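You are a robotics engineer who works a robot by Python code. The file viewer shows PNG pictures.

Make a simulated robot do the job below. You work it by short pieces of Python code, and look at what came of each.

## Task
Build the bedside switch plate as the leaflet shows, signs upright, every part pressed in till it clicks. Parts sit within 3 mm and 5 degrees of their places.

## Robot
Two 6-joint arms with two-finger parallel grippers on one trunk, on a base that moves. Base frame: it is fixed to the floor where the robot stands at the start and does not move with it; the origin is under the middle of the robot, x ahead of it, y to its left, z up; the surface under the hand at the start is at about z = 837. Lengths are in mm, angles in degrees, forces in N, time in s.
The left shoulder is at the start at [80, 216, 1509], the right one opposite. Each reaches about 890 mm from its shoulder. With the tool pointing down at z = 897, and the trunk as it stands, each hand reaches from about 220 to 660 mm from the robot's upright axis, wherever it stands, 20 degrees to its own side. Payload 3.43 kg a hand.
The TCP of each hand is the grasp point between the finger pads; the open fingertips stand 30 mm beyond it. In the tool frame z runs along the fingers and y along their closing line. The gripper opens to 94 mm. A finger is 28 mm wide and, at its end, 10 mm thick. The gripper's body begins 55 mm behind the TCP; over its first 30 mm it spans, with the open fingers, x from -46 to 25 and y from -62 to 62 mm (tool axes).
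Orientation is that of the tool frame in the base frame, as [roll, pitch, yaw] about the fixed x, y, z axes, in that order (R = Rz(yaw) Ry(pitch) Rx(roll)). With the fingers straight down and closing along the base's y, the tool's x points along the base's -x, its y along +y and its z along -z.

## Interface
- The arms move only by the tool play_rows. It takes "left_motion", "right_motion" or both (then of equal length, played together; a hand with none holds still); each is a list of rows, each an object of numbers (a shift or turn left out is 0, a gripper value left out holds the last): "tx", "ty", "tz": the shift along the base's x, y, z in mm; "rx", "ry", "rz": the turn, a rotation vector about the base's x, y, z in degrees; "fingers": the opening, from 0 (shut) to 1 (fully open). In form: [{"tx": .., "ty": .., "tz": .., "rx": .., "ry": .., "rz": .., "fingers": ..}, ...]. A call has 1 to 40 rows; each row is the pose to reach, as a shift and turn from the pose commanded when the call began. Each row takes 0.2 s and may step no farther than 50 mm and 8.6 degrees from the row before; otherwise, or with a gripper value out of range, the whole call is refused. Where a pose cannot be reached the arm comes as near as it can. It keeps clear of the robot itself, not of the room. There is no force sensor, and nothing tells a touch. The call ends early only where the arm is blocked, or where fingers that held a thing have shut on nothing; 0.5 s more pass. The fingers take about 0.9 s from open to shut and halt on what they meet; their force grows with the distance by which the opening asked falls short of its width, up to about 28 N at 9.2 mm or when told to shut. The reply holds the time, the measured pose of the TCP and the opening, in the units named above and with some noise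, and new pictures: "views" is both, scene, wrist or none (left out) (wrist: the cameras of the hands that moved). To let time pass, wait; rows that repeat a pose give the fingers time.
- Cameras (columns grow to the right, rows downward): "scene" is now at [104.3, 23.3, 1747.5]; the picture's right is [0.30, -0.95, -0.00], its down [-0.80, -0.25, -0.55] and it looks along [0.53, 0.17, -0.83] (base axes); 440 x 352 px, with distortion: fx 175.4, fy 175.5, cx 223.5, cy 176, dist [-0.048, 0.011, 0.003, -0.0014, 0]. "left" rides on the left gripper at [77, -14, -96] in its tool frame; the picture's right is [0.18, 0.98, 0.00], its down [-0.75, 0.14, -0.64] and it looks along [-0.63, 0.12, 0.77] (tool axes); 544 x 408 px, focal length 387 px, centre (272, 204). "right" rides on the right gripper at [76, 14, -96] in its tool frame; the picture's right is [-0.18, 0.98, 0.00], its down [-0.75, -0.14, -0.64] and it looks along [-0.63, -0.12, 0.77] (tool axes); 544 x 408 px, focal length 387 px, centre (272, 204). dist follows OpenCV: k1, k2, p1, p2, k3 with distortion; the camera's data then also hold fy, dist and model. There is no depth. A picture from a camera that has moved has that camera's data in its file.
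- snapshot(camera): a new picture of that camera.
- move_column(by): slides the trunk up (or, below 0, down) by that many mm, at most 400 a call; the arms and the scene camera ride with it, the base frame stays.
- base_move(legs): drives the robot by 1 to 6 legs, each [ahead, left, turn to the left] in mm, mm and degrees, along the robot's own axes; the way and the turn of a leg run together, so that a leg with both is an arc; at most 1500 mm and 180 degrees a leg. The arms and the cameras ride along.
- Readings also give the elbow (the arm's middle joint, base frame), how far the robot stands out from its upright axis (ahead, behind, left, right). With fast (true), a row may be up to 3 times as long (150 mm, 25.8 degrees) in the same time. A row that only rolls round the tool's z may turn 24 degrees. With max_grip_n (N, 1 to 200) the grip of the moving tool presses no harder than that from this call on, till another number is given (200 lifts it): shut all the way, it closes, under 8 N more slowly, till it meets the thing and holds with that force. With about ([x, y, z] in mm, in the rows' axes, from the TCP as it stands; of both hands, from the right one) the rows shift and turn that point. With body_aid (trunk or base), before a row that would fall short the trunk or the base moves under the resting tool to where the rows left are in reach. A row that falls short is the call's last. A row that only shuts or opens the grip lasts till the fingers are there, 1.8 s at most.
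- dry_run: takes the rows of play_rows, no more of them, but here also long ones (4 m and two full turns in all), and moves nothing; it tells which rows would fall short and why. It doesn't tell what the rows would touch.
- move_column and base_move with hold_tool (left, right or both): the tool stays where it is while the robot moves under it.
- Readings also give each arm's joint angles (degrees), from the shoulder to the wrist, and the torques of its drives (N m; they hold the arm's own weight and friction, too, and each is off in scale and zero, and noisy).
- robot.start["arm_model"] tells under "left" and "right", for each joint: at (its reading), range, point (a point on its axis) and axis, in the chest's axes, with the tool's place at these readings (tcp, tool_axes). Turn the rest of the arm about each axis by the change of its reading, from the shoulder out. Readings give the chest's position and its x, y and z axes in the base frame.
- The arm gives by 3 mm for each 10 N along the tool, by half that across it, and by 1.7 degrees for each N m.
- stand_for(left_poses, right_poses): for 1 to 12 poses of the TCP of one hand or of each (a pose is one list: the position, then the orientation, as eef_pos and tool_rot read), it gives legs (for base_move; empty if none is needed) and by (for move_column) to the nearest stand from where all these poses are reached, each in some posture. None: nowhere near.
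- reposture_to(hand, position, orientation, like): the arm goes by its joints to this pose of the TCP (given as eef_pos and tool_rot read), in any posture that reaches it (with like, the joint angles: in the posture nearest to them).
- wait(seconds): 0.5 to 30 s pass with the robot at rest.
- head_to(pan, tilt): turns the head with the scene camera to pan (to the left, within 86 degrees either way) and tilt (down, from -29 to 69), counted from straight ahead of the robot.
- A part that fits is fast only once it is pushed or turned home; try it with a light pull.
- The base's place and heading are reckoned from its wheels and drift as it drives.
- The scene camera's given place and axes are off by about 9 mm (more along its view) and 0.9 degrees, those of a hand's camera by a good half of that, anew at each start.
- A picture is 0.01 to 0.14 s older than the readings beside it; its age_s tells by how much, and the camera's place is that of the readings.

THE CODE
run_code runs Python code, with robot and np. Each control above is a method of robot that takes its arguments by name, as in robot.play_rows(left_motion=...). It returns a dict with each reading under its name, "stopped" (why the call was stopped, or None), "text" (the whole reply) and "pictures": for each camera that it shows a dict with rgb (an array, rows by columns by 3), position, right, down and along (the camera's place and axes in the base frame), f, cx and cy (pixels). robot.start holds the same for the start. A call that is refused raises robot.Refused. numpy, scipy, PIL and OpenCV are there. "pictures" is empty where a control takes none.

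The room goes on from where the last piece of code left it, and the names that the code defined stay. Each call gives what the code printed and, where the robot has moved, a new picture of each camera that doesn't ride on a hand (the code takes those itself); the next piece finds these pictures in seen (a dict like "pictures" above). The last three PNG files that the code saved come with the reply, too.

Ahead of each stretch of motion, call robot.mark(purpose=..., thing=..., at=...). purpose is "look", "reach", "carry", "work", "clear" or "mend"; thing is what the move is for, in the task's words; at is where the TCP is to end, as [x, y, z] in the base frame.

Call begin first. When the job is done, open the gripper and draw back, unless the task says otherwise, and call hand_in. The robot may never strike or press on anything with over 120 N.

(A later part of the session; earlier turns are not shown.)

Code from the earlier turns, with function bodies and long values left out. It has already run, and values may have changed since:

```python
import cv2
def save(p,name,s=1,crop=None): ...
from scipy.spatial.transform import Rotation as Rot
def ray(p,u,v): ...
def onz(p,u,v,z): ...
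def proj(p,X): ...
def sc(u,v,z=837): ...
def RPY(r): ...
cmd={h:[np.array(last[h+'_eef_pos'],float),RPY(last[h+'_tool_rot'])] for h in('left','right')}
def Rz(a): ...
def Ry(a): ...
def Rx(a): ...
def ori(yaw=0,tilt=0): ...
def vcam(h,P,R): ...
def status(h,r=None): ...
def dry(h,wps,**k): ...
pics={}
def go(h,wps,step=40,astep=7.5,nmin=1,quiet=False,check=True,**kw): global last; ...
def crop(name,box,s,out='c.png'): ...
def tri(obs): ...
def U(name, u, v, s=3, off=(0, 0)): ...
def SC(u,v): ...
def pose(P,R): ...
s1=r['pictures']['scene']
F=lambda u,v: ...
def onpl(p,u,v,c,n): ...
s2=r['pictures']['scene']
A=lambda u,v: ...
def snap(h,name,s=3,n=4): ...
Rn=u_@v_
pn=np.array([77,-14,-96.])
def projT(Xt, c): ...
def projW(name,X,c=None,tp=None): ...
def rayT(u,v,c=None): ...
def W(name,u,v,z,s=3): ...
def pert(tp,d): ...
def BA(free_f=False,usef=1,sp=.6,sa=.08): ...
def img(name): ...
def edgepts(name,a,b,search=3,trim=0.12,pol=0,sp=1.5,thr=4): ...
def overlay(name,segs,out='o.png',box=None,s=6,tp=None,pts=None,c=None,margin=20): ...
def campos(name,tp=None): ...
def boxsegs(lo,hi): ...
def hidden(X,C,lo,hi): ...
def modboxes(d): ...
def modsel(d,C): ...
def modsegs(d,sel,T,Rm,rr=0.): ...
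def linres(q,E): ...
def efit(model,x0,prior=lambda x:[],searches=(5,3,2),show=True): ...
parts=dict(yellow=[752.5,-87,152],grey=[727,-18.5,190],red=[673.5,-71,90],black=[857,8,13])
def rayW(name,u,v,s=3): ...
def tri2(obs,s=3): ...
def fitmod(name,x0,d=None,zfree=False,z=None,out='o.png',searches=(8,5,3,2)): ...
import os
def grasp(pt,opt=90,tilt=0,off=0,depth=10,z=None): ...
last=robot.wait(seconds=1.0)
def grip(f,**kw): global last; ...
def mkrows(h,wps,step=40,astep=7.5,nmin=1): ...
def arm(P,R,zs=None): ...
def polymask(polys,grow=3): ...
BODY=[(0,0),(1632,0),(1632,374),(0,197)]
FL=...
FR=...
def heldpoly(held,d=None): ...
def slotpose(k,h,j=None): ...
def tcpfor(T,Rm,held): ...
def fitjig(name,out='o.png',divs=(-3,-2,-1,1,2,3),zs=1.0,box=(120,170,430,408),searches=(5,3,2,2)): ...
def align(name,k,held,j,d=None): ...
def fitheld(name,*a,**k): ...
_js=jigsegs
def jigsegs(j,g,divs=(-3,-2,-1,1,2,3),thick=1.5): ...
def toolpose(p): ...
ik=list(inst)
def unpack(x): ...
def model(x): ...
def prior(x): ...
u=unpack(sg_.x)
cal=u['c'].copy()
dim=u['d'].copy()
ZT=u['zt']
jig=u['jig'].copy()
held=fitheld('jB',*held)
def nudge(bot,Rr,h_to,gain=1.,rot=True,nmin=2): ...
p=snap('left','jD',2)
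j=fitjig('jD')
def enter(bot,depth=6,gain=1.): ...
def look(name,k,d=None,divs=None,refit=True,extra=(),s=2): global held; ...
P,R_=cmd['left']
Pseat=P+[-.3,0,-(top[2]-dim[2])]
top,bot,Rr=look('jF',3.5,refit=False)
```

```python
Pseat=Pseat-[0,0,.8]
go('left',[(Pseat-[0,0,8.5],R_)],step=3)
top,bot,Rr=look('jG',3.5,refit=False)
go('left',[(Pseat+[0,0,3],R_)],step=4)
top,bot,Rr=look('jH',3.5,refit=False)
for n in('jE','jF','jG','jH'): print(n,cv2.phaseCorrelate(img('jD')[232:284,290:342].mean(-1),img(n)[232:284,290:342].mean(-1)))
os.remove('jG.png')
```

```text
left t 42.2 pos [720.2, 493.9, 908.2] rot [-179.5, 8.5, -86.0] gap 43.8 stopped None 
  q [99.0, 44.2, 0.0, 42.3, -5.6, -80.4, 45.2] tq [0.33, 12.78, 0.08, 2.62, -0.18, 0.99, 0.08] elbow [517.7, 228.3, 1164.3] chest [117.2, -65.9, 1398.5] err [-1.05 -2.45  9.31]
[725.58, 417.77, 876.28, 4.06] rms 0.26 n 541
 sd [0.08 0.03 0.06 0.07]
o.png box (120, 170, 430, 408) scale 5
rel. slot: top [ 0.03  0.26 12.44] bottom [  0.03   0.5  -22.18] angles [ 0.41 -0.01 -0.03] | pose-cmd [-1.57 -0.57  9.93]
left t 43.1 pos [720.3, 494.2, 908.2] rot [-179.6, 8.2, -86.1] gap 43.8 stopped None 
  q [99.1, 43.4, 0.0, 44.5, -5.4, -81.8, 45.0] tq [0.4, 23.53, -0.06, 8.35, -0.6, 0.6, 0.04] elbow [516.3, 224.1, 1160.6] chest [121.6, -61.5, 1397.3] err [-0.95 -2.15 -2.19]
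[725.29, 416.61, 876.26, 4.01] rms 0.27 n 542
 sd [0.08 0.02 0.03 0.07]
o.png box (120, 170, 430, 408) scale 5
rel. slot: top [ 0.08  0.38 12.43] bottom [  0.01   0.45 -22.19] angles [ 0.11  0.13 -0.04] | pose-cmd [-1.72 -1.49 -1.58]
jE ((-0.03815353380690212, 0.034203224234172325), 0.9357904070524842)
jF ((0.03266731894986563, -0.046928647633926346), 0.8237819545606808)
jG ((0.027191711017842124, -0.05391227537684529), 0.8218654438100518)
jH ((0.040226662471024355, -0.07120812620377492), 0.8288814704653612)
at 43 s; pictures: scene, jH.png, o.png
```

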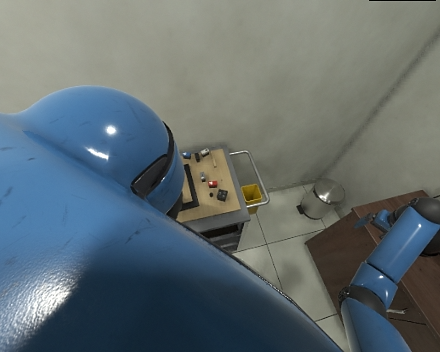

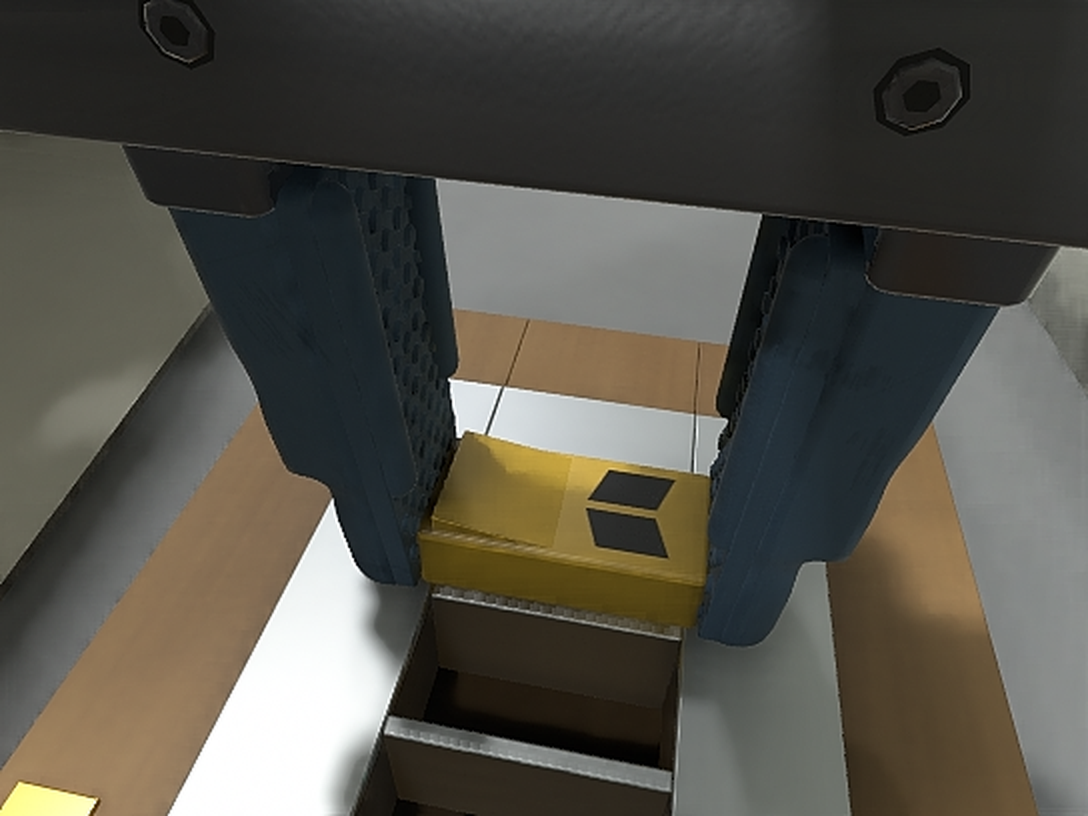

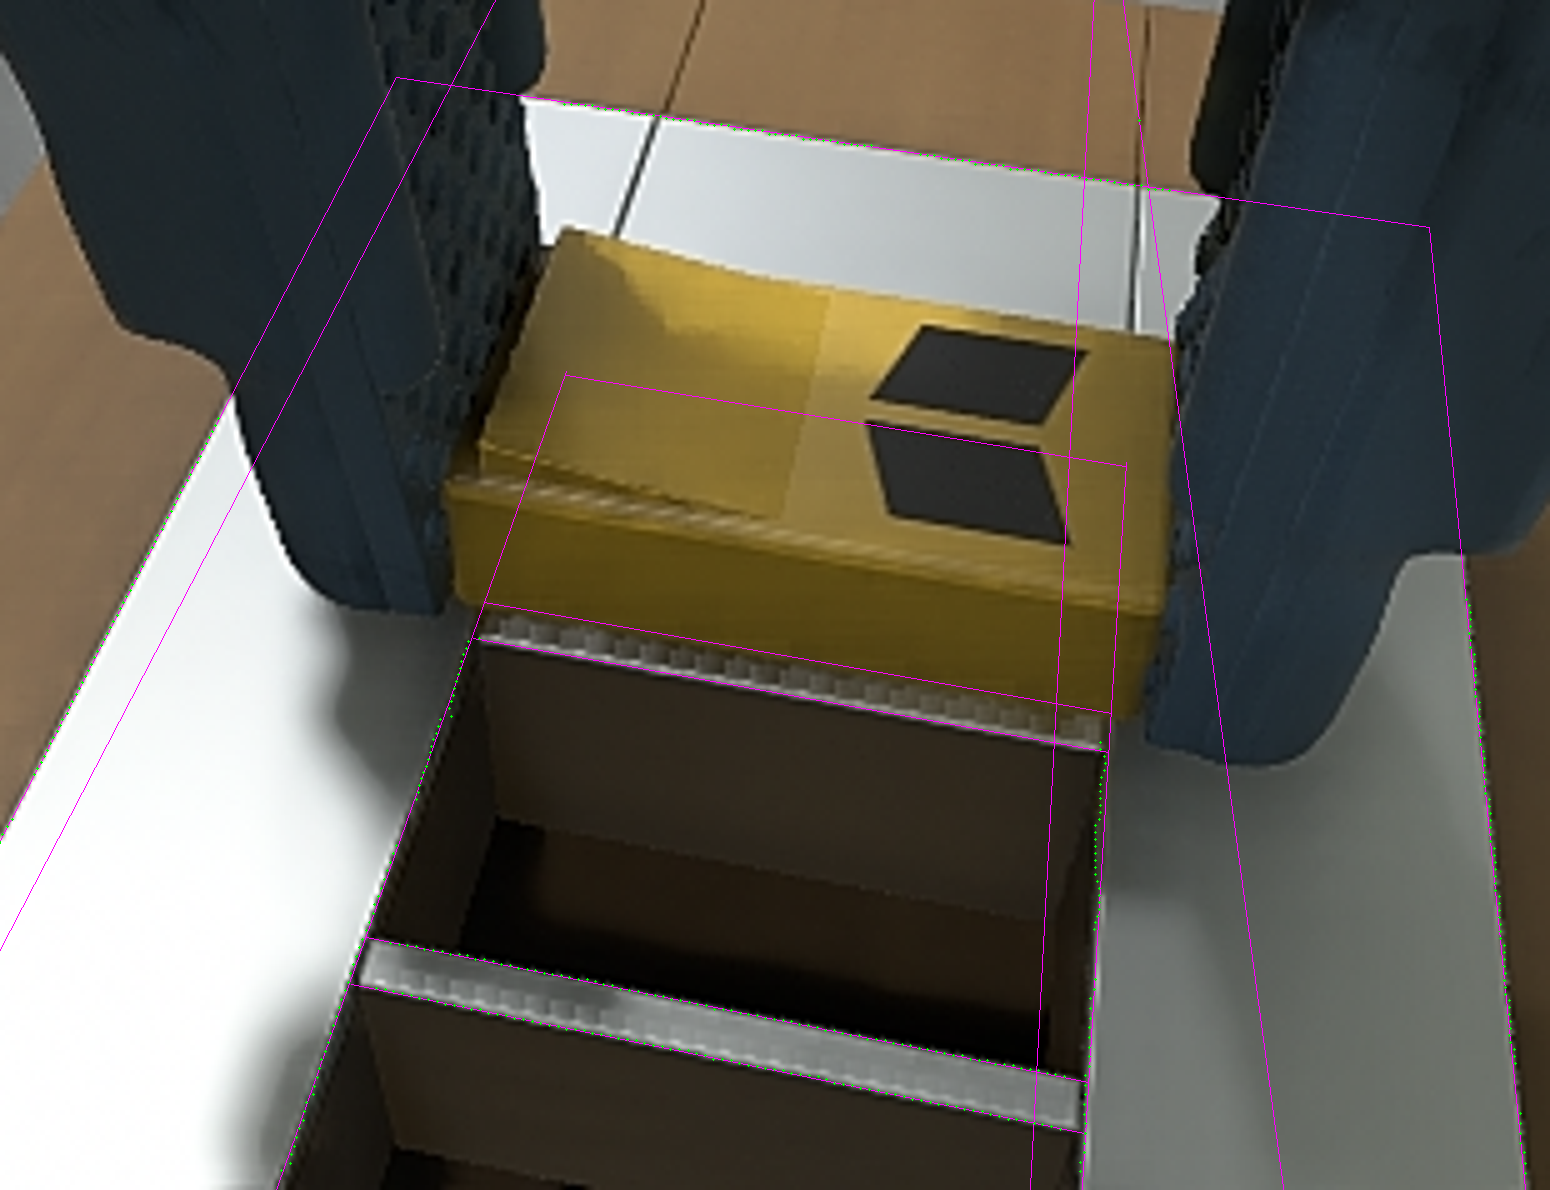

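```python
SEAT=12.45
print('wall',W('pB',1063,527,0),W('pB',1003,620,0),W('pC',390,950,0),W('pC',345,740,0),W('pC',640,458,0),W('yH',178,432,0,2))
print('scene',onz(s2,1000/3,570/3,0),onz(s2,800/3,595/3,0),onz(s1,660/3,497/3,0),onz(s1,715/3,450/3,0))
for k,uv,ph in[('blue',[(446,294),(572,316),(547,357),(416,333)],77),('white',[(744,313),(860,278),(895,303),(778,344)],-58)]:
    parts[k]=fitmod('pA',np.r_[np.mean([W('pA',*q,ZT) for q in uv],0)[:2],ph],out=k+'.png',searches=(4,3,2))[:3]
```

```text
wall [ 1114.58 -1019.       0.  ] [1082.78 -833.94    0.  ] [1054.44 -625.05    0.  ] [1086.94 -902.05    0.  ] [  663.58 -1271.86     0.  ] [ 1132.35 -1201.93     0.  ]
scene [ 1094.72 -1444.73     0.  ] [1054.22 -640.37    0.  ] [1067.17 -813.69    0.  ] [ 1107.26 -1154.33     0.  ]
[878.06, 73.22, 76.47, 883.54] rms 0.32 n 181
blue.png box (117, 77, 212, 164) scale 6
[891.84, -31.69, -58.68, 883.54] rms 0.32 n 177
white.png box (227, 70, 318, 161) scale 6
at 43 s; pictures: blue.png, white.png
```

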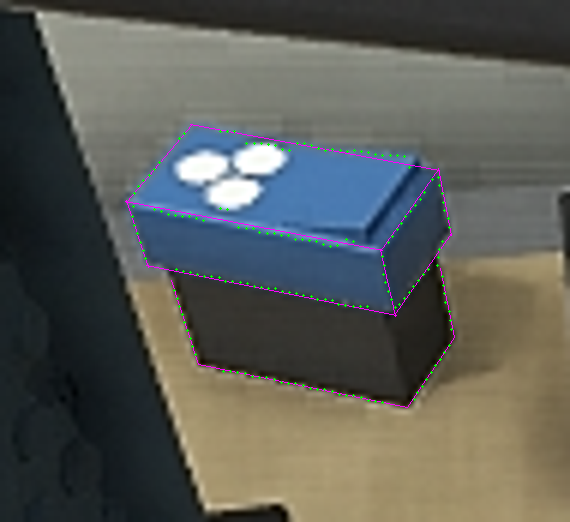

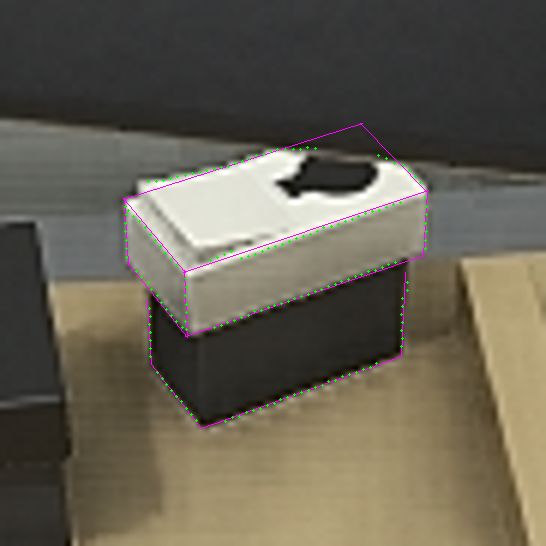

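```python
robot.mark(purpose='clear',thing='yellow switch module',at=list(Pseat+[0,0,40]))
grip(56/94)
G,R=grasp(parts['blue'],opt=-90,off=-4,depth=9.5)
go('left',[(Pseat+[0,0,22],R_),(Pseat+[5,-30,45],R_)],step=25,quiet=True)
p=snap('left','yDone',2)
robot.mark(purpose='reach',thing='blue switch module',at=list(G))
go('left',[([790,280,958],ori(45,3)),(G+[-15,25,45],R),(G+[0,0,22],R)],step=40,astep=8.2)
p=snap('left','bH',2)
y=fitmod('bH',parts['blue'],zfree=True)
def intool(name,y):
    P,Rt=toolpose(pics[name]); h=(Rt.T@(np.r_[y[:2],y[3]]-P),Rt.T@Rz(y[2]).as_matrix()); print('in tool',h[0],Rot.from_matrix(h[1]).as_euler('xyz',degrees=True)); return h
intool('bH',y)
```

```text
left t 44.1 pos [721.3, 497.0, 910.5] rot [-179.6, 8.2, -86.1] gap 55.8 stopped None 
  q [99.1, 43.7, 0.0, 44.4, -5.4, -82.0, 44.9] tq [-0.15, 18.85, -0.02, 6.39, -0.16, 0.12, 0.02] elbow [514.9, 225.7, 1162.0] chest [121.2, -61.7, 1397.6] err [0.05 0.65 0.11]
left t 48.7 pos [880.6, 74.2, 930.6] rot [179.8, -0.1, 166.6] gap 55.8 stopped None 
  q [55.5, 33.1, 0.0, 67.2, -0.2, -100.3, -19.4] tq [0.3, 16.39, -0.11, 6.6, 0.06, -0.04, 0.0] elbow [566.3, 41.5, 1113.9] chest [119.2, -61.4, 1398.5] err [-1.34  1.91  4.56]
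[876.43, 72.67, 76.5, 884.53] rms 0.33 n 410
o.png box (200, 245, 371, 387) scale 6
in tool [ 3.56 -2.13 46.42] [179.89  -0.23  90.09]
at 49 s; pictures: scene, yDone.png, bH.png, o.png
```

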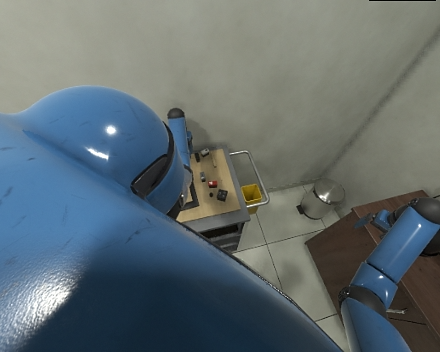

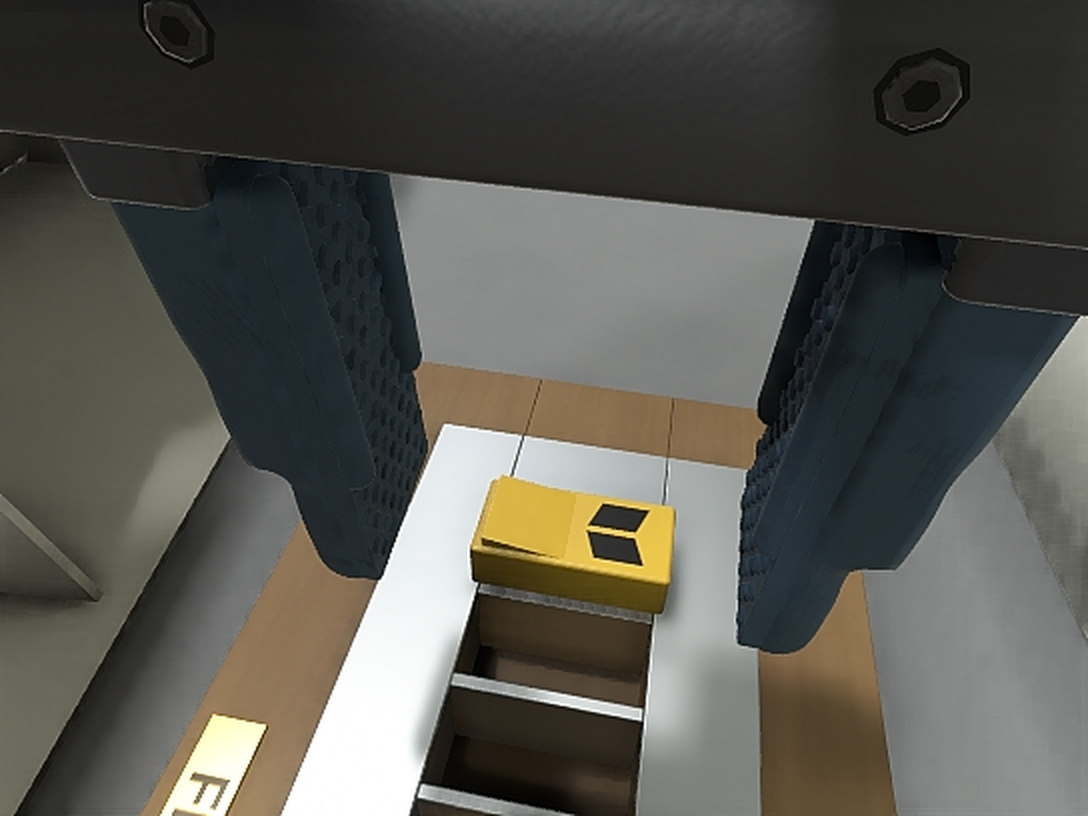

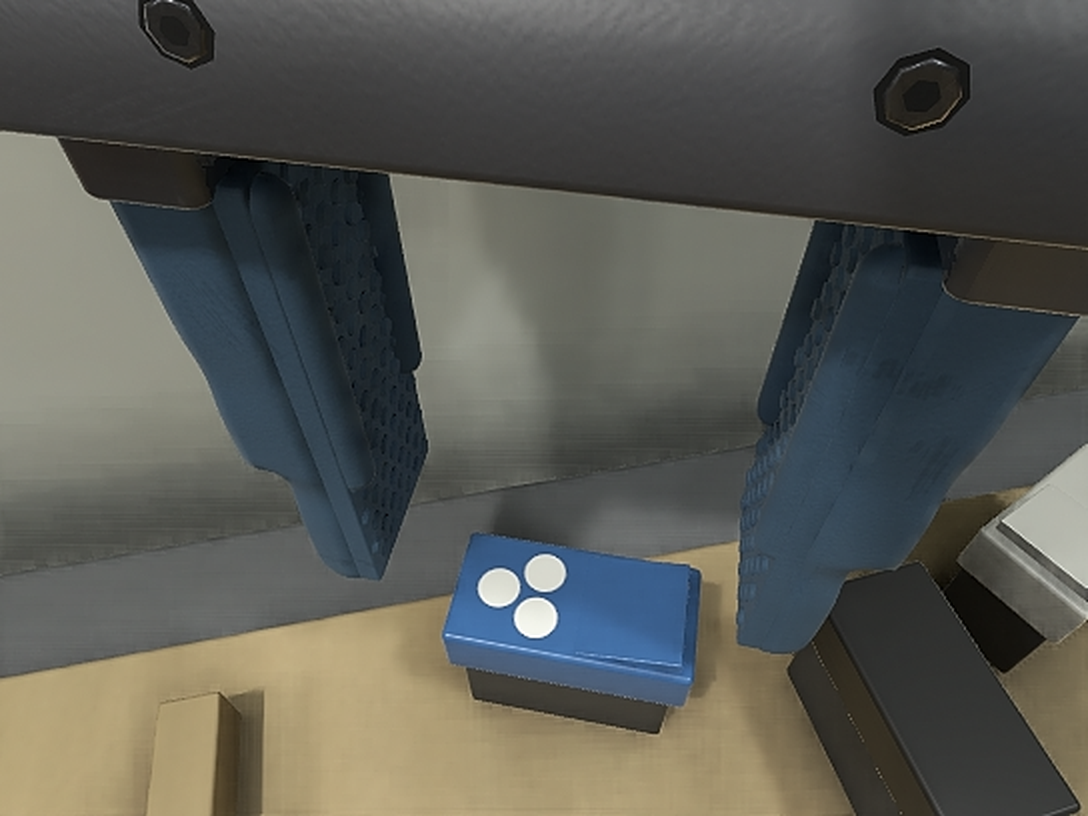

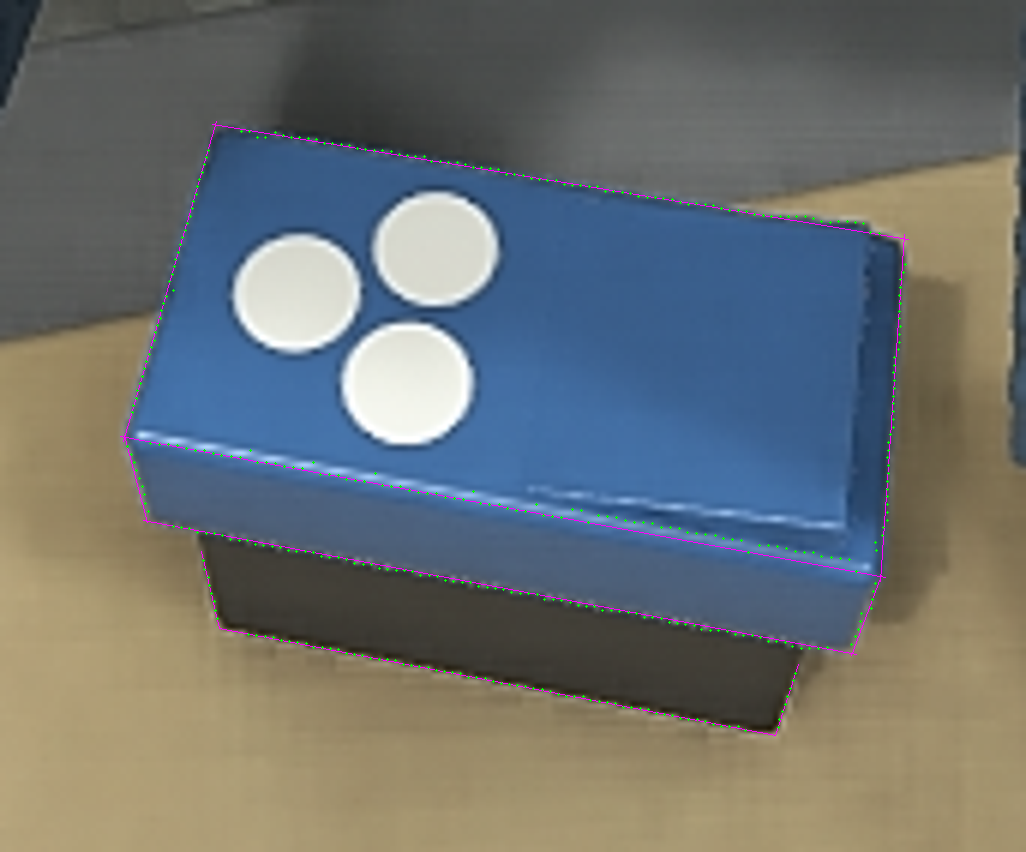

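```python
def descend(name,y,want,dyaw=None):
    h=intool(name,y); P,R_=cmd['left']; d=R_.apply(h[0]-np.array(want))
    if dyaw is None:
        a=Rot.from_matrix(h[1]).as_euler('xyz',degrees=True)[2]; dyaw=-(a-90*round(a/90))
    R2=Rz(dyaw)*R_
    go('left',[(P+[d[0],d[1],d[2]*.35],R2),(P+d,R2)],step=10)
descend('bH',y,[4.2,0,20.5])
p=snap('left','bG',2); y=fitmod('bG',y[:3],zfree=True); held=intool('bG',y)
print('black',fitmod('bH',parts['black'],out='o2.png',z=y[3])); os.remove('o2.png')
```

```text
in tool [ 3.56 -2.13 46.42] [179.89  -0.23  90.09]
left t 49.8 pos [881.3, 70.8, 902.5] rot [179.8, 0.0, 166.6] gap 55.8 stopped None 
  q [55.2, 33.1, 0.0, 62.0, -0.2, -95.2, -19.0] tq [-0.05, 16.64, -0.07, 6.64, -0.06, -0.08, -0.01] elbow [564.1, 37.5, 1112.6] chest [119.4, -61.7, 1398.5] err [-0.76  0.74  2.38]
[876.0, 72.53, 76.48, 884.15] rms 0.37 n 445
o.png box (179, 204, 376, 366) scale 6
in tool [ 5.53  0.54 18.2 ] [179.94  -0.18  90.09]
[857.58, 12.3, 12.5, 884.16] rms 0.29 n 279
o2.png box (373, 259, 544, 408) scale 6
black [857.58  12.3   12.5  884.16]
at 50 s; pictures: scene, bG.png, o.png
```

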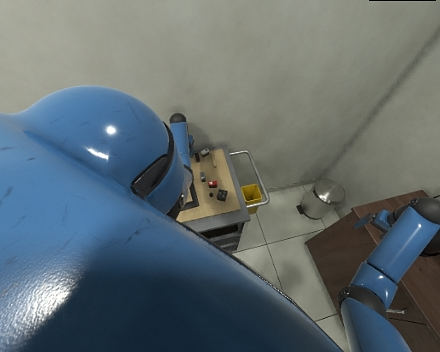

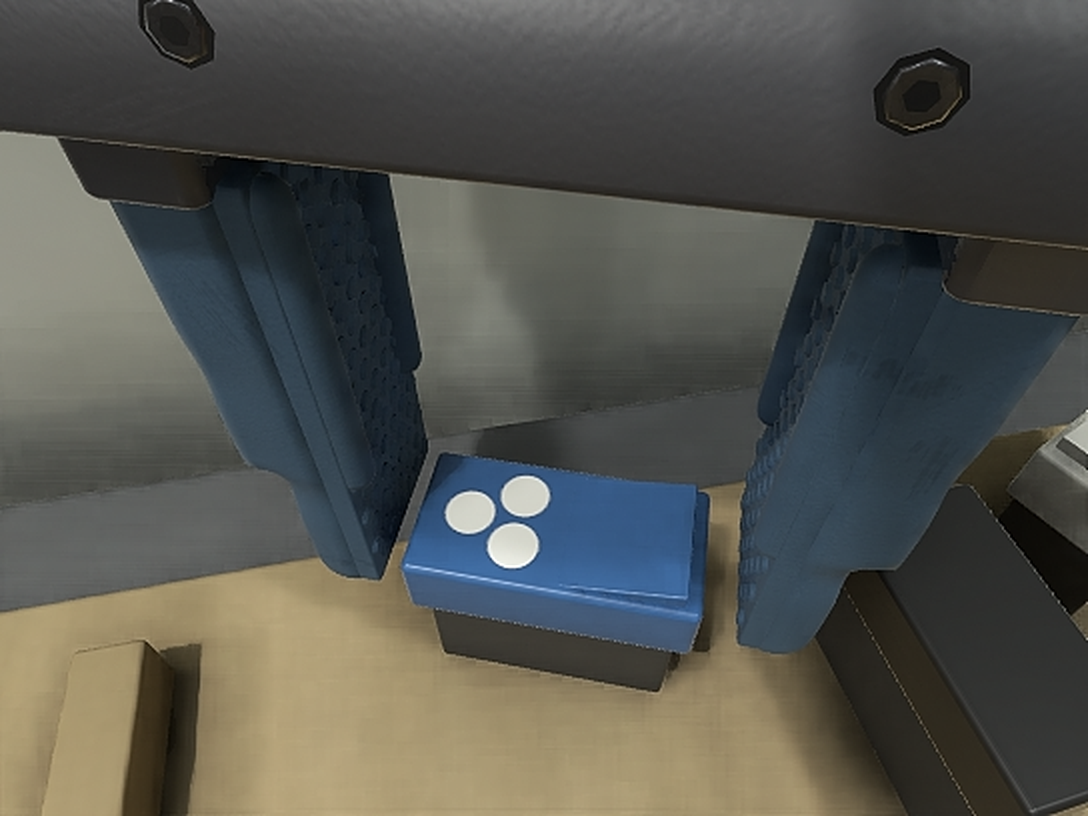

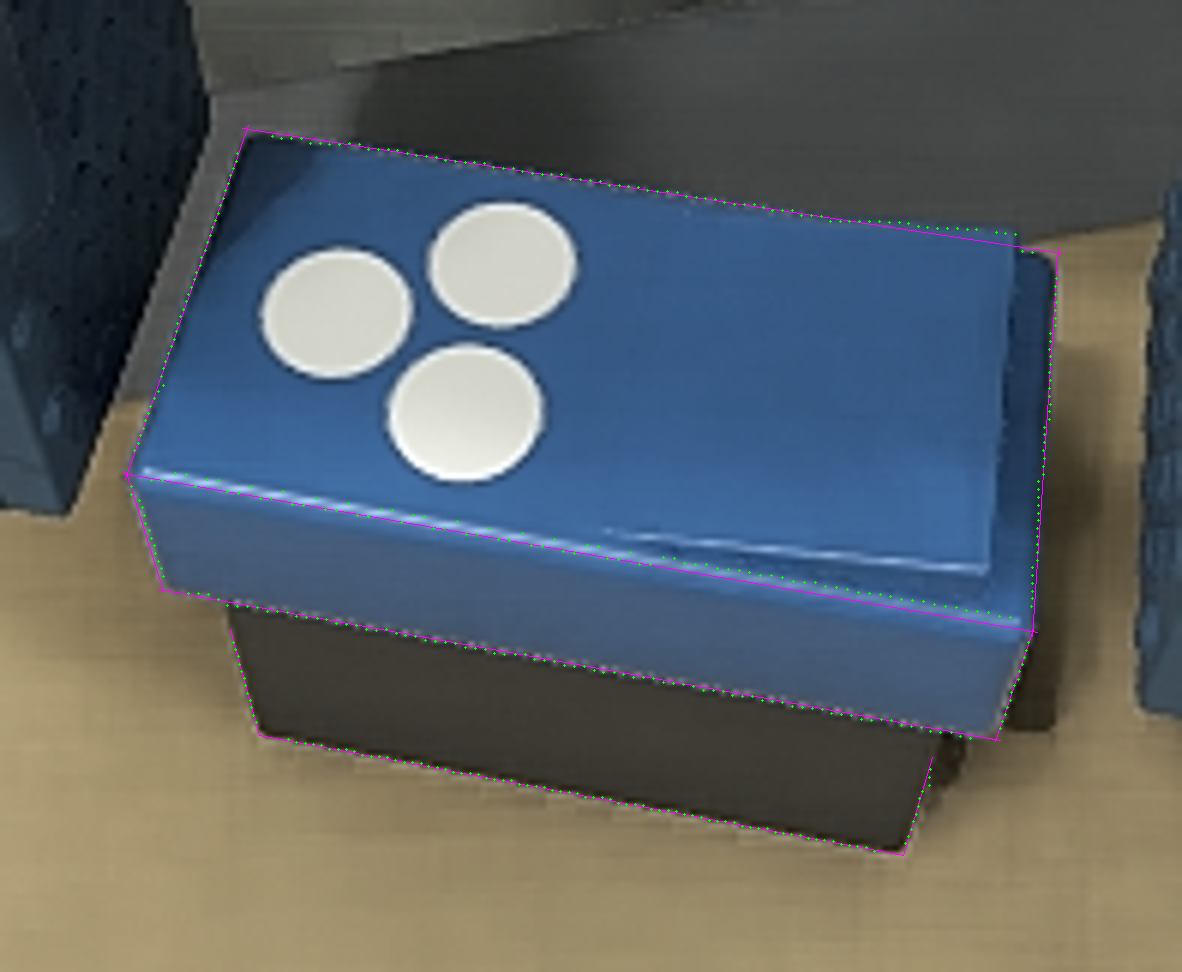

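```python
def closeat(d):
    global last
    d=np.array(d,float); row=dict(tx=d[0],ty=d[1],tz=d[2])
    last=robot.play_rows(left_motion=([row] if np.linalg.norm(d)>.01 else [])+[dict(row,fingers=0.)]); cmd['left'][0]=cmd['left'][0]+d; status('left')
closeat([-.6,0,2])
held=(held[0]+[-.6,-.6,2],held[1])
P0,R=cmd['left']
Ph,Rh=tcpfor(*slotpose(2.5,dim[5]+6),held); print(Ph,Rh.as_euler('xyz',degrees=True),arm(Ph,Rh),arm(Ph-[0,0,28],Rh),arm(Ph-[0,0,38],Rh))
assert arm(Ph-[0,0,28],Rh)['clear']>58
OFF=np.array([-1.3,-.5,2.])
robot.mark(purpose='carry',thing='blue switch module',at=list(Ph-[0,0,28]))
go('left',[(P0+[0,0,22],R),(P0+[-12,15,52],R),([785,300,956],ori(-55,0)),(Ph+[3,-35,14],Rh),(Ph-OFF+[0,-2,0],Rh)],step=35,astep=8.2)
p=snap('left','b1',2)
held=fitheld('b1',*held)
```

```text
left t 51.1 pos [879.9, 69.0, 903.0] rot [179.8, 0.0, 166.6] gap 43.8 stopped None 
  q [55.1, 32.9, 0.0, 62.7, -0.2, -95.6, -18.9] tq [-0.21, 16.42, -0.21, 6.43, 0.01, -0.09, 0.02] elbow [563.8, 39.6, 1113.2] chest [119.2, -61.6, 1398.5] err [-1.56 -1.06  0.88]
[722.25 470.6  937.56] [179.82  -0.06  94.2 ] {'D': 648, 'wrist': np.float64(93.1), 'dirn': np.float64(49.5), 'clear': 65} {'D': 660, 'wrist': np.float64(87.3), 'dirn': np.float64(49.5), 'clear': 60} {'D': 664, 'wrist': np.float64(84.9), 'dirn': np.float64(49.5), 'clear': 60}
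left t 55.1 pos [723.5, 468.7, 935.0] rot [179.9, 0.0, 94.2] gap 43.8 stopped None 
  q [99.0, 43.6, 0.0, 49.3, 0.1, -92.8, -135.2] tq [-0.49, 19.47, -0.07, 6.32, -0.1, 0.07, 0.04] elbow [517.1, 227.5, 1159.1] chest [119.0, -61.5, 1398.5] err [-0.05 -0.4  -0.56]
[1.11, -0.25, -1.33, 0.19, -0.72, -0.28] rms 0.41 n 336
h.png box (182, 208, 378, 367) scale 6
held [ 6.04 -0.31 18.87] [179.22  -0.37  89.81]
at 55 s; pictures: scene, b1.png, h.png
```

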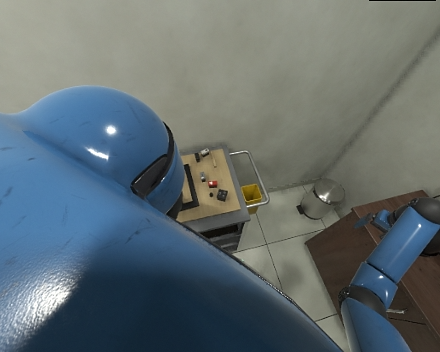

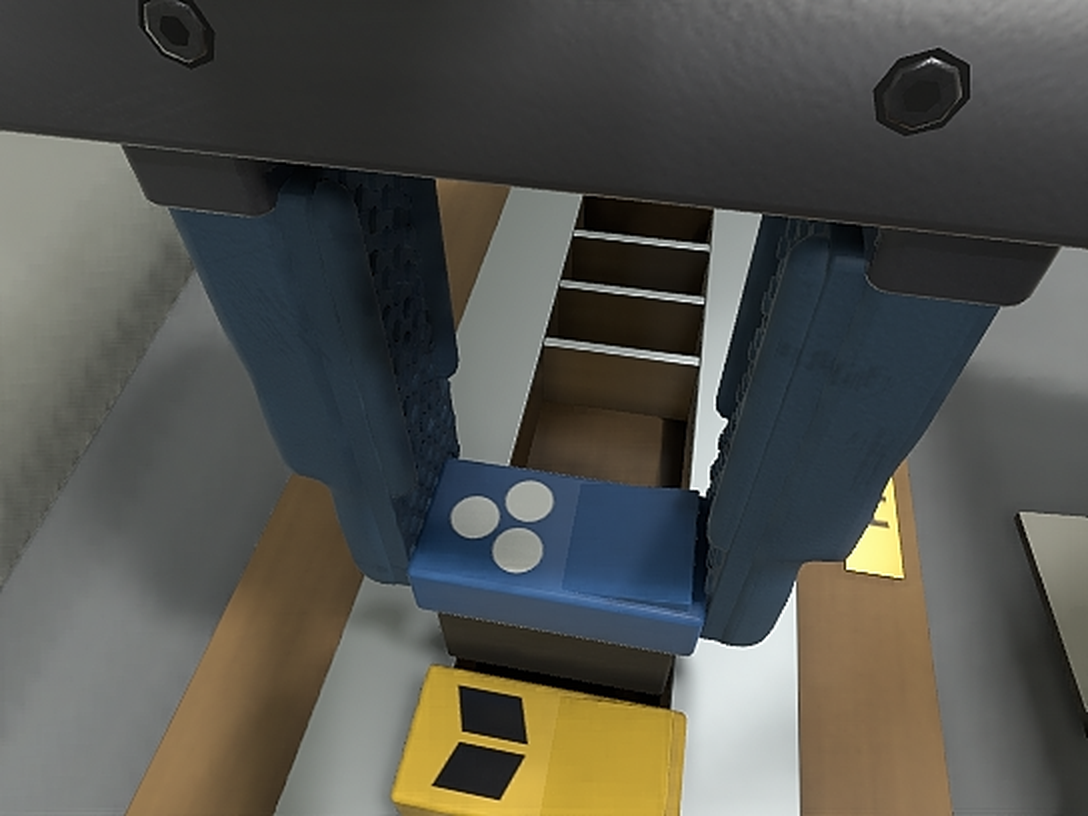

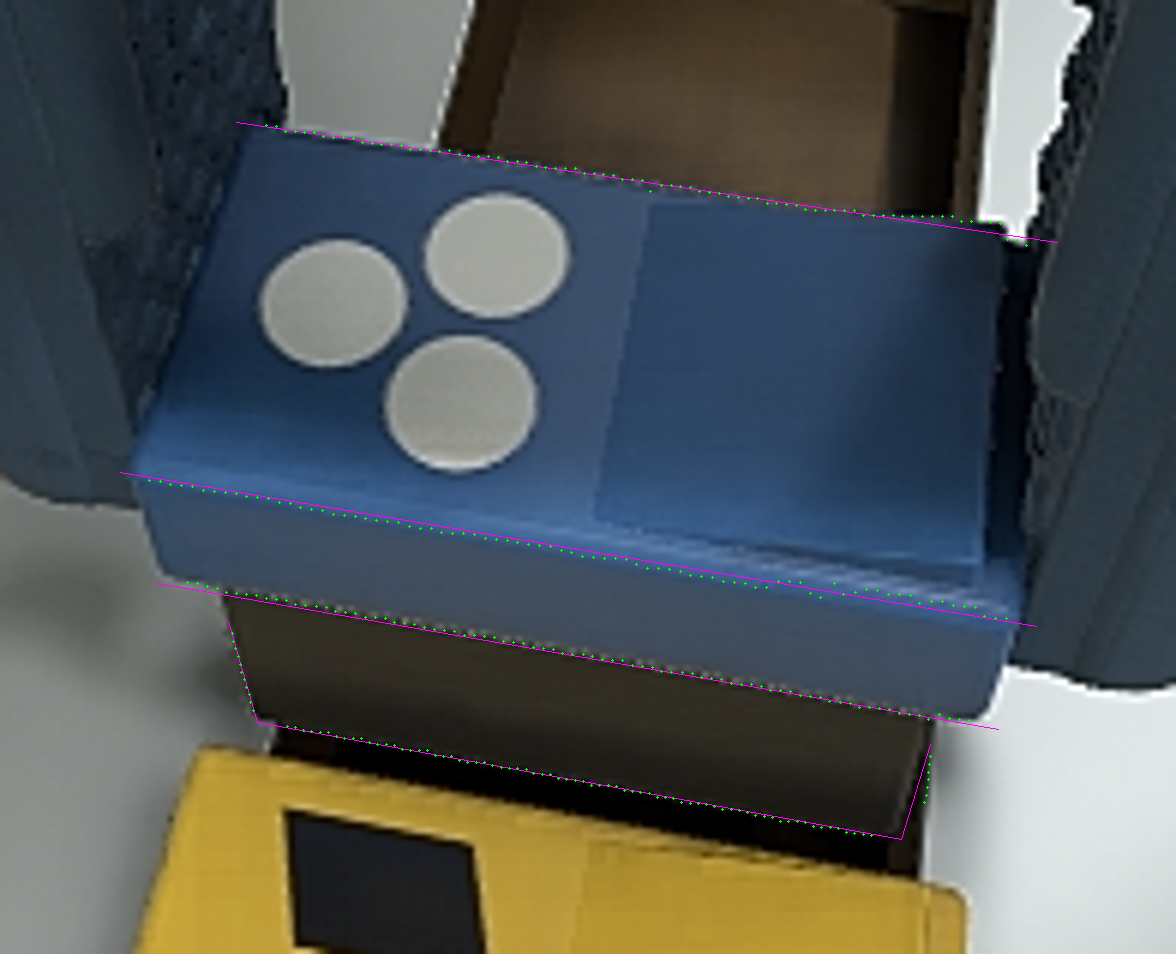

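```python
cl={'yG':[817.79,-123.96,151.57,882.73],'yH2':[817.14,-123.89,151.29,882.73],'bH':[876.43,72.67,76.5,884.53],'bG':[876.0,72.53,76.48,884.15]}
for n in cl: cl[n]=fitmod(n,cl[n][:3],zfree=True)
sl={n:modsel(dim,Rz(q[2]).inv().apply(campos(n)-np.r_[q[:2],q[3]])) for n,q in cl.items()}
TPc={n:toolpose(pics[n]) for n in cl}
model=lambda x:[(n,TPc[n],cal,modsegs(x[:6],sl[n],x[6+4*i+np.array([0,1,3])],Rz(x[8+4*i]).as_matrix(),.25)) for i,n in enumerate(cl)]
sd_=efit(model,np.r_[dim,np.ravel(list(cl.values()))],lambda x:[(x[3]-39.41)/.02],searches=(2,1.5)); print(sd_.sd[:6])
SIDE=-1
def jigsegs(j,g,divs=(-3,-2,-1,1,2,3),thick=1.5):
    j=np.array(j,float)
    if SIDE<0: j=j+[0,0,0,180]; divs=[-k for k in divs]
    out=[]
    for a,b,pol in _js(j,g,divs,thick):
        n=max(1,int(round(np.linalg.norm(b-a)/36)))
        out+=[(a+(b-a)*i/n,a+(b-a)*(i+1)/n,pol) for i in range(n)]
    return out
placed=[3.5]
def placedpolys(name):
    out=[]
    for k in placed:
        w=22.9 if k==0 else 11.3
        T,Rm=slotpose(k,0); X=np.array([T+Rm@[a,b,c] for a in(-23.5,23.5) for b in(-w-1,w+1) for c in(0,14.5)])
        P,Rt=toolpose(pics[name])
        if (((X-P)@Rt-pn-cal[:3])@Rn[:,2]).min()>15: out.append(cv2.convexHull((projW(name,X)*3).astype(np.float32))[:,0])
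    return out
def meas(name,k,d=None):
    pics[name]['mask']=polymask([BODY,FL,FR]+heldpoly(held,d)+placedpolys(name),2)
    j=fitjig(name,divs=[q for q in(-3,-2,-1,1,2,3) if q<k],zs=2,box=(110,80,430,408),searches=(6,4,2,2)); return align(name,k,held,j,d)
top,bot,Rr=meas('b1',2.5)
```

```text
[818.22, -123.09, 151.63, 883.2] rms 0.31 n 431
o.png box (187, 196, 377, 361) scale 6
[818.12, -123.24, 151.48, 883.16] rms 0.39 n 433
o.png box (141, 228, 317, 380) scale 6
[876.43, 72.67, 76.5, 884.54] rms 0.33 n 409
o.png box (200, 245, 371, 387) scale 6
[876.0, 72.53, 76.48, 884.15] rms 0.37 n 445
o.png box (179, 204, 376, 366) scale 6
[44.91, 22.06, 13.46, 39.41, 18.65, 35.01, 818.31, -122.9, 151.69, 883.52, 818.2, -122.93, 151.57, 883.71, 876.13, 72.71, 76.49, 885.15, 875.74, 72.55, 76.49, 884.58] rms 0.29 n 1666
[0.14 0.08 0.08 0.02 0.29 0.24]
[725.43, 418.37, 876.23, 3.99] rms 0.2 n 681
 sd [0.03 0.12 0.1  0.03]
o.png box (110, 80, 430, 408) scale 3
rel. slot: top [ 0.99 -1.56 40.49] bottom [ 0.85 -2.04  5.88] angles [-0.8   0.23  0.38] | pose-cmd [-0.37 -0.07  0.04]
at 55 s; pictures: o.png
```

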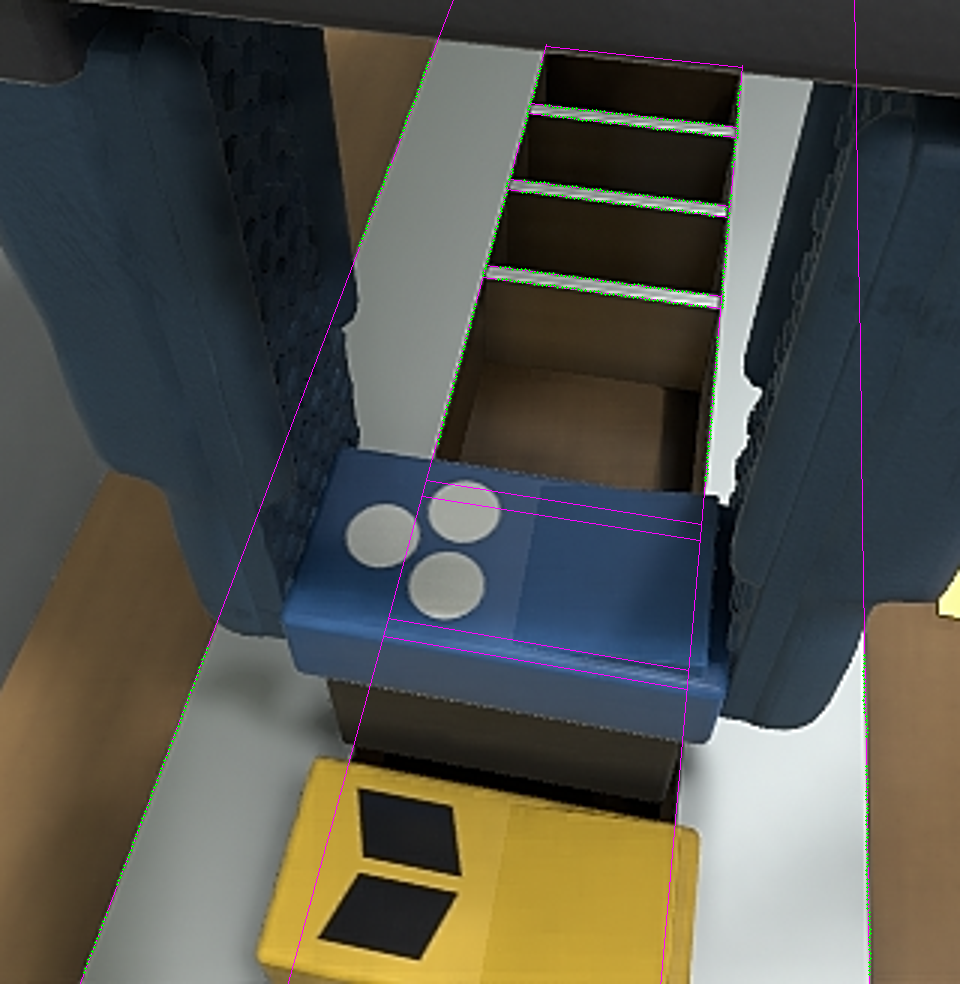

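```python
def est(top,bot): return np.r_[(top[:2]+2*bot[:2])/3-[0,.35*SIDE],bot[2]+.8]
nudge(est(top,bot),Rr,2.2)
p=snap('left','b2',2); top,bot,Rr=meas('b2',2.5); e=est(top,bot); print(e)
assert np.abs(e[:2]).max()<1.6
enter(e,gain=.9)
p=snap('left','b3',2); top,bot,Rr=meas('b3',2.5); print(est(top,bot))
def slip(a,b,box=(232,284,215,290)): print('slip px',np.round(cv2.phaseCorrelate(img(a)[box[0]:box[1],box[2]:box[3]].mean(-1),img(b)[box[0]:box[1],box[2]:box[3]].mean(-1),cv2.createHanningWindow((box[3]-box[2],box[1]-box[0]),cv2.CV_64F))[0],2))
slip('b1','b3')
```

```text
left t 55.7 pos [721.6, 470.0, 931.6] rot [179.9, 0.2, 93.6] gap 43.8 stopped None 
  q [99.2, 43.6, 0.0, 48.4, 0.1, -92.1, -135.8] tq [-0.59, 19.54, -0.12, 6.23, -0.12, 0.07, -0.01] elbow [511.8, 228.5, 1163.3] chest [119.1, -61.4, 1398.5] err [-0.94 -0.56  0.52]
[725.3, 417.97, 876.87, 3.95] rms 0.21 n 666
 sd [0.03 0.12 0.09 0.03]
o.png box (110, 80, 430, 408) scale 3
rel. slot: top [-0.62 -0.08 36.51] bottom [-0.8  -0.63  1.89] angles [-0.92  0.29 -0.05] | pose-cmd [-1.2  -0.53  1.17]
[-0.74 -0.1   2.69]
left t 56.7 pos [721.4, 471.0, 922.2] rot [180.0, 0.2, 93.6] gap 43.8 stopped None 
  q [99.2, 44.4, 0.0, 45.4, 0.1, -89.9, -135.9] tq [0.25, 19.38, -0.04, 6.27, -0.06, 0.43, 0.01] elbow [519.2, 229.9, 1166.8] chest [118.7, -61.9, 1398.5] err [-1.8   0.3  -0.19]
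[725.09, 417.33, 876.09, 3.99] rms 0.22 n 710
 sd [0.03 0.08 0.08 0.03]
o.png box (110, 80, 430, 408) scale 3
rel. slot: top [-0.23  0.76 27.94] bottom [-0.44  0.16 -6.67] angles [-1.01  0.35 -0.11] | pose-cmd [-1.76 -0.41  0.53]
[-0.37  0.71 -5.87]
slip px [0.52 0.02]
at 57 s; pictures: scene, b2.png, b3.png, o.png
```

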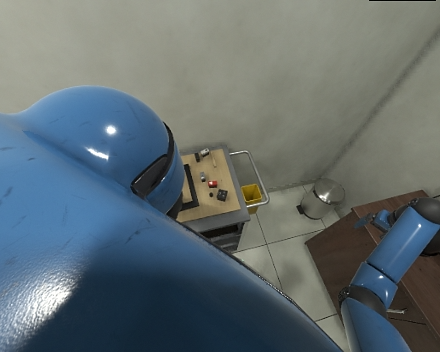

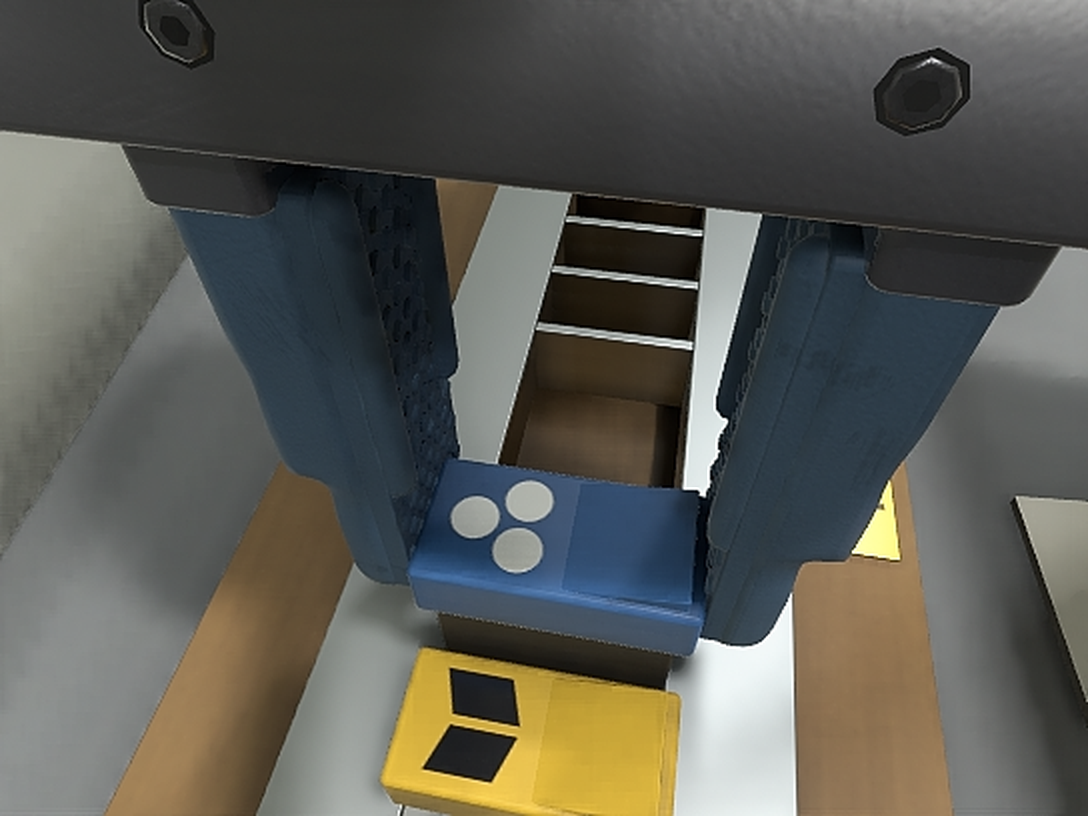

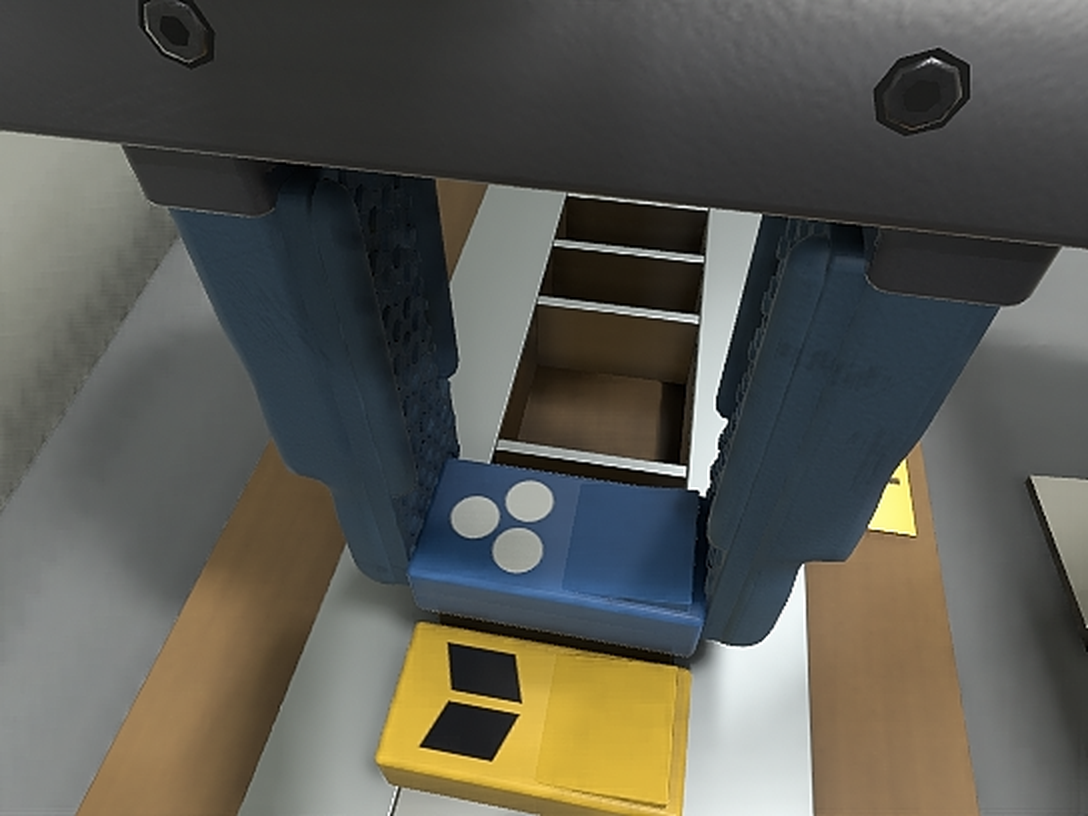

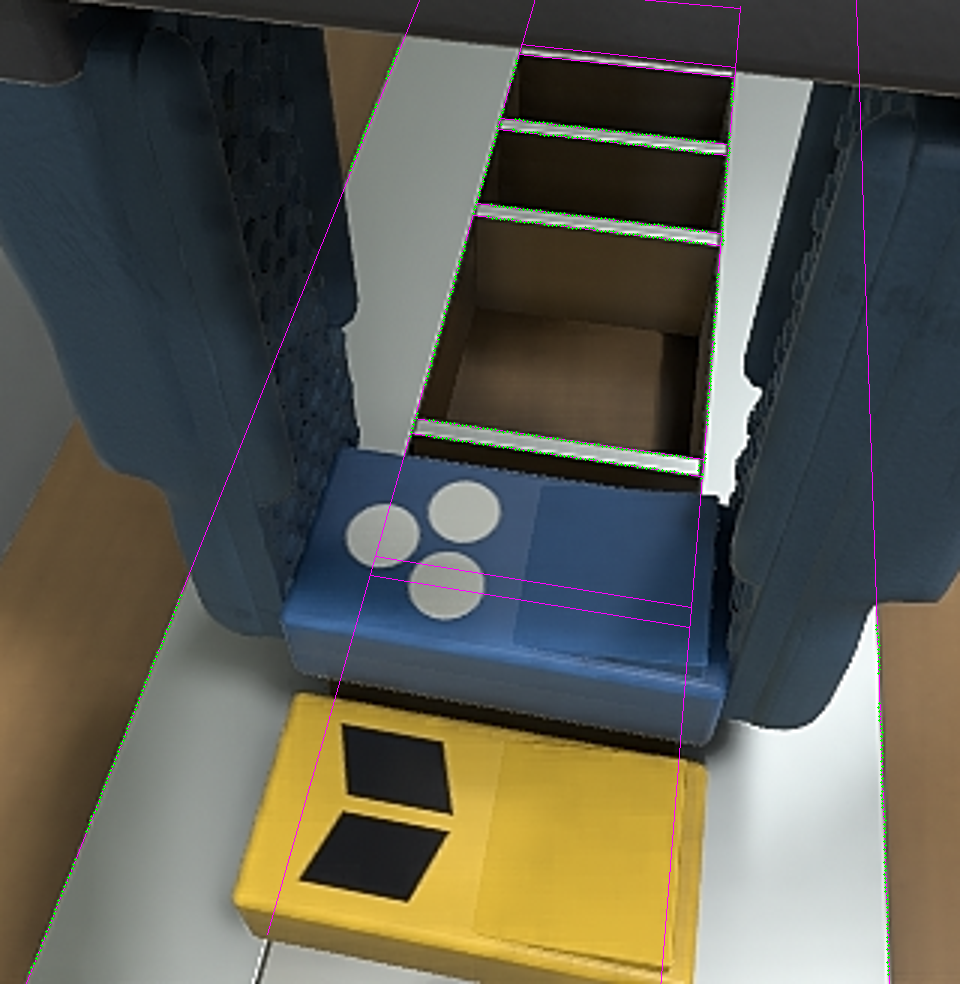

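```python
def press(thing,k,nm,top,bot,d=None,over=8.5):
    global Pseat,R_
    P,R_=cmd['left']; e=est(top,bot); c=Rz(jig[3]).apply([-e[0],-e[1],0]); Pseat=P+c-[0,0,top[2]-SEAT]
    robot.mark(purpose='work',thing=thing,at=list(Pseat))
    go('left',[(P+c-[0,0,1],R_),(Pseat-[0,0,over],R_)],step=4)
    snap('left',nm+'P',2); t1,b1,_=meas(nm+'P',k,d)
    if t1[2]>SEAT+1: print('NOT DOWN'); return False
    go('left',[(Pseat+[0,0,3.2],R_)],step=5)
    snap('left',nm+'T',2); t2,b2,_=meas(nm+'T',k,d); slip(nm+'P',nm+'T',(232,284,214,342))
    return t2[2]-t1[2]<.6
print(press('blue switch module',2.5,'b',top,bot))
```

```text
left t 58.5 pos [721.8, 469.8, 908.1] rot [179.8, -0.3, 93.7] gap 43.8 stopped None 
  q [99.2, 45.1, 0.0, 41.1, 0.0, -86.0, -135.8] tq [0.11, 11.58, -0.12, 2.78, 0.01, 0.19, -0.01] elbow [520.7, 232.5, 1166.9] chest [116.9, -65.5, 1398.9] err [-1.82 -0.22  9.7 ]
[726.06, 417.15, 876.21, 3.99] rms 0.23 n 670
 sd [0.03 0.07 0.06 0.03]
o.png box (110, 80, 430, 408) scale 3
rel. slot: top [-0.33  0.43 13.66] bottom [ -0.44   0.12 -20.96] angles [-0.51  0.18 -0.08] | pose-cmd [-1.33 -0.42 10.31]
NOT DOWN
False
at 59 s; pictures: scene, bP.png, o.png
```

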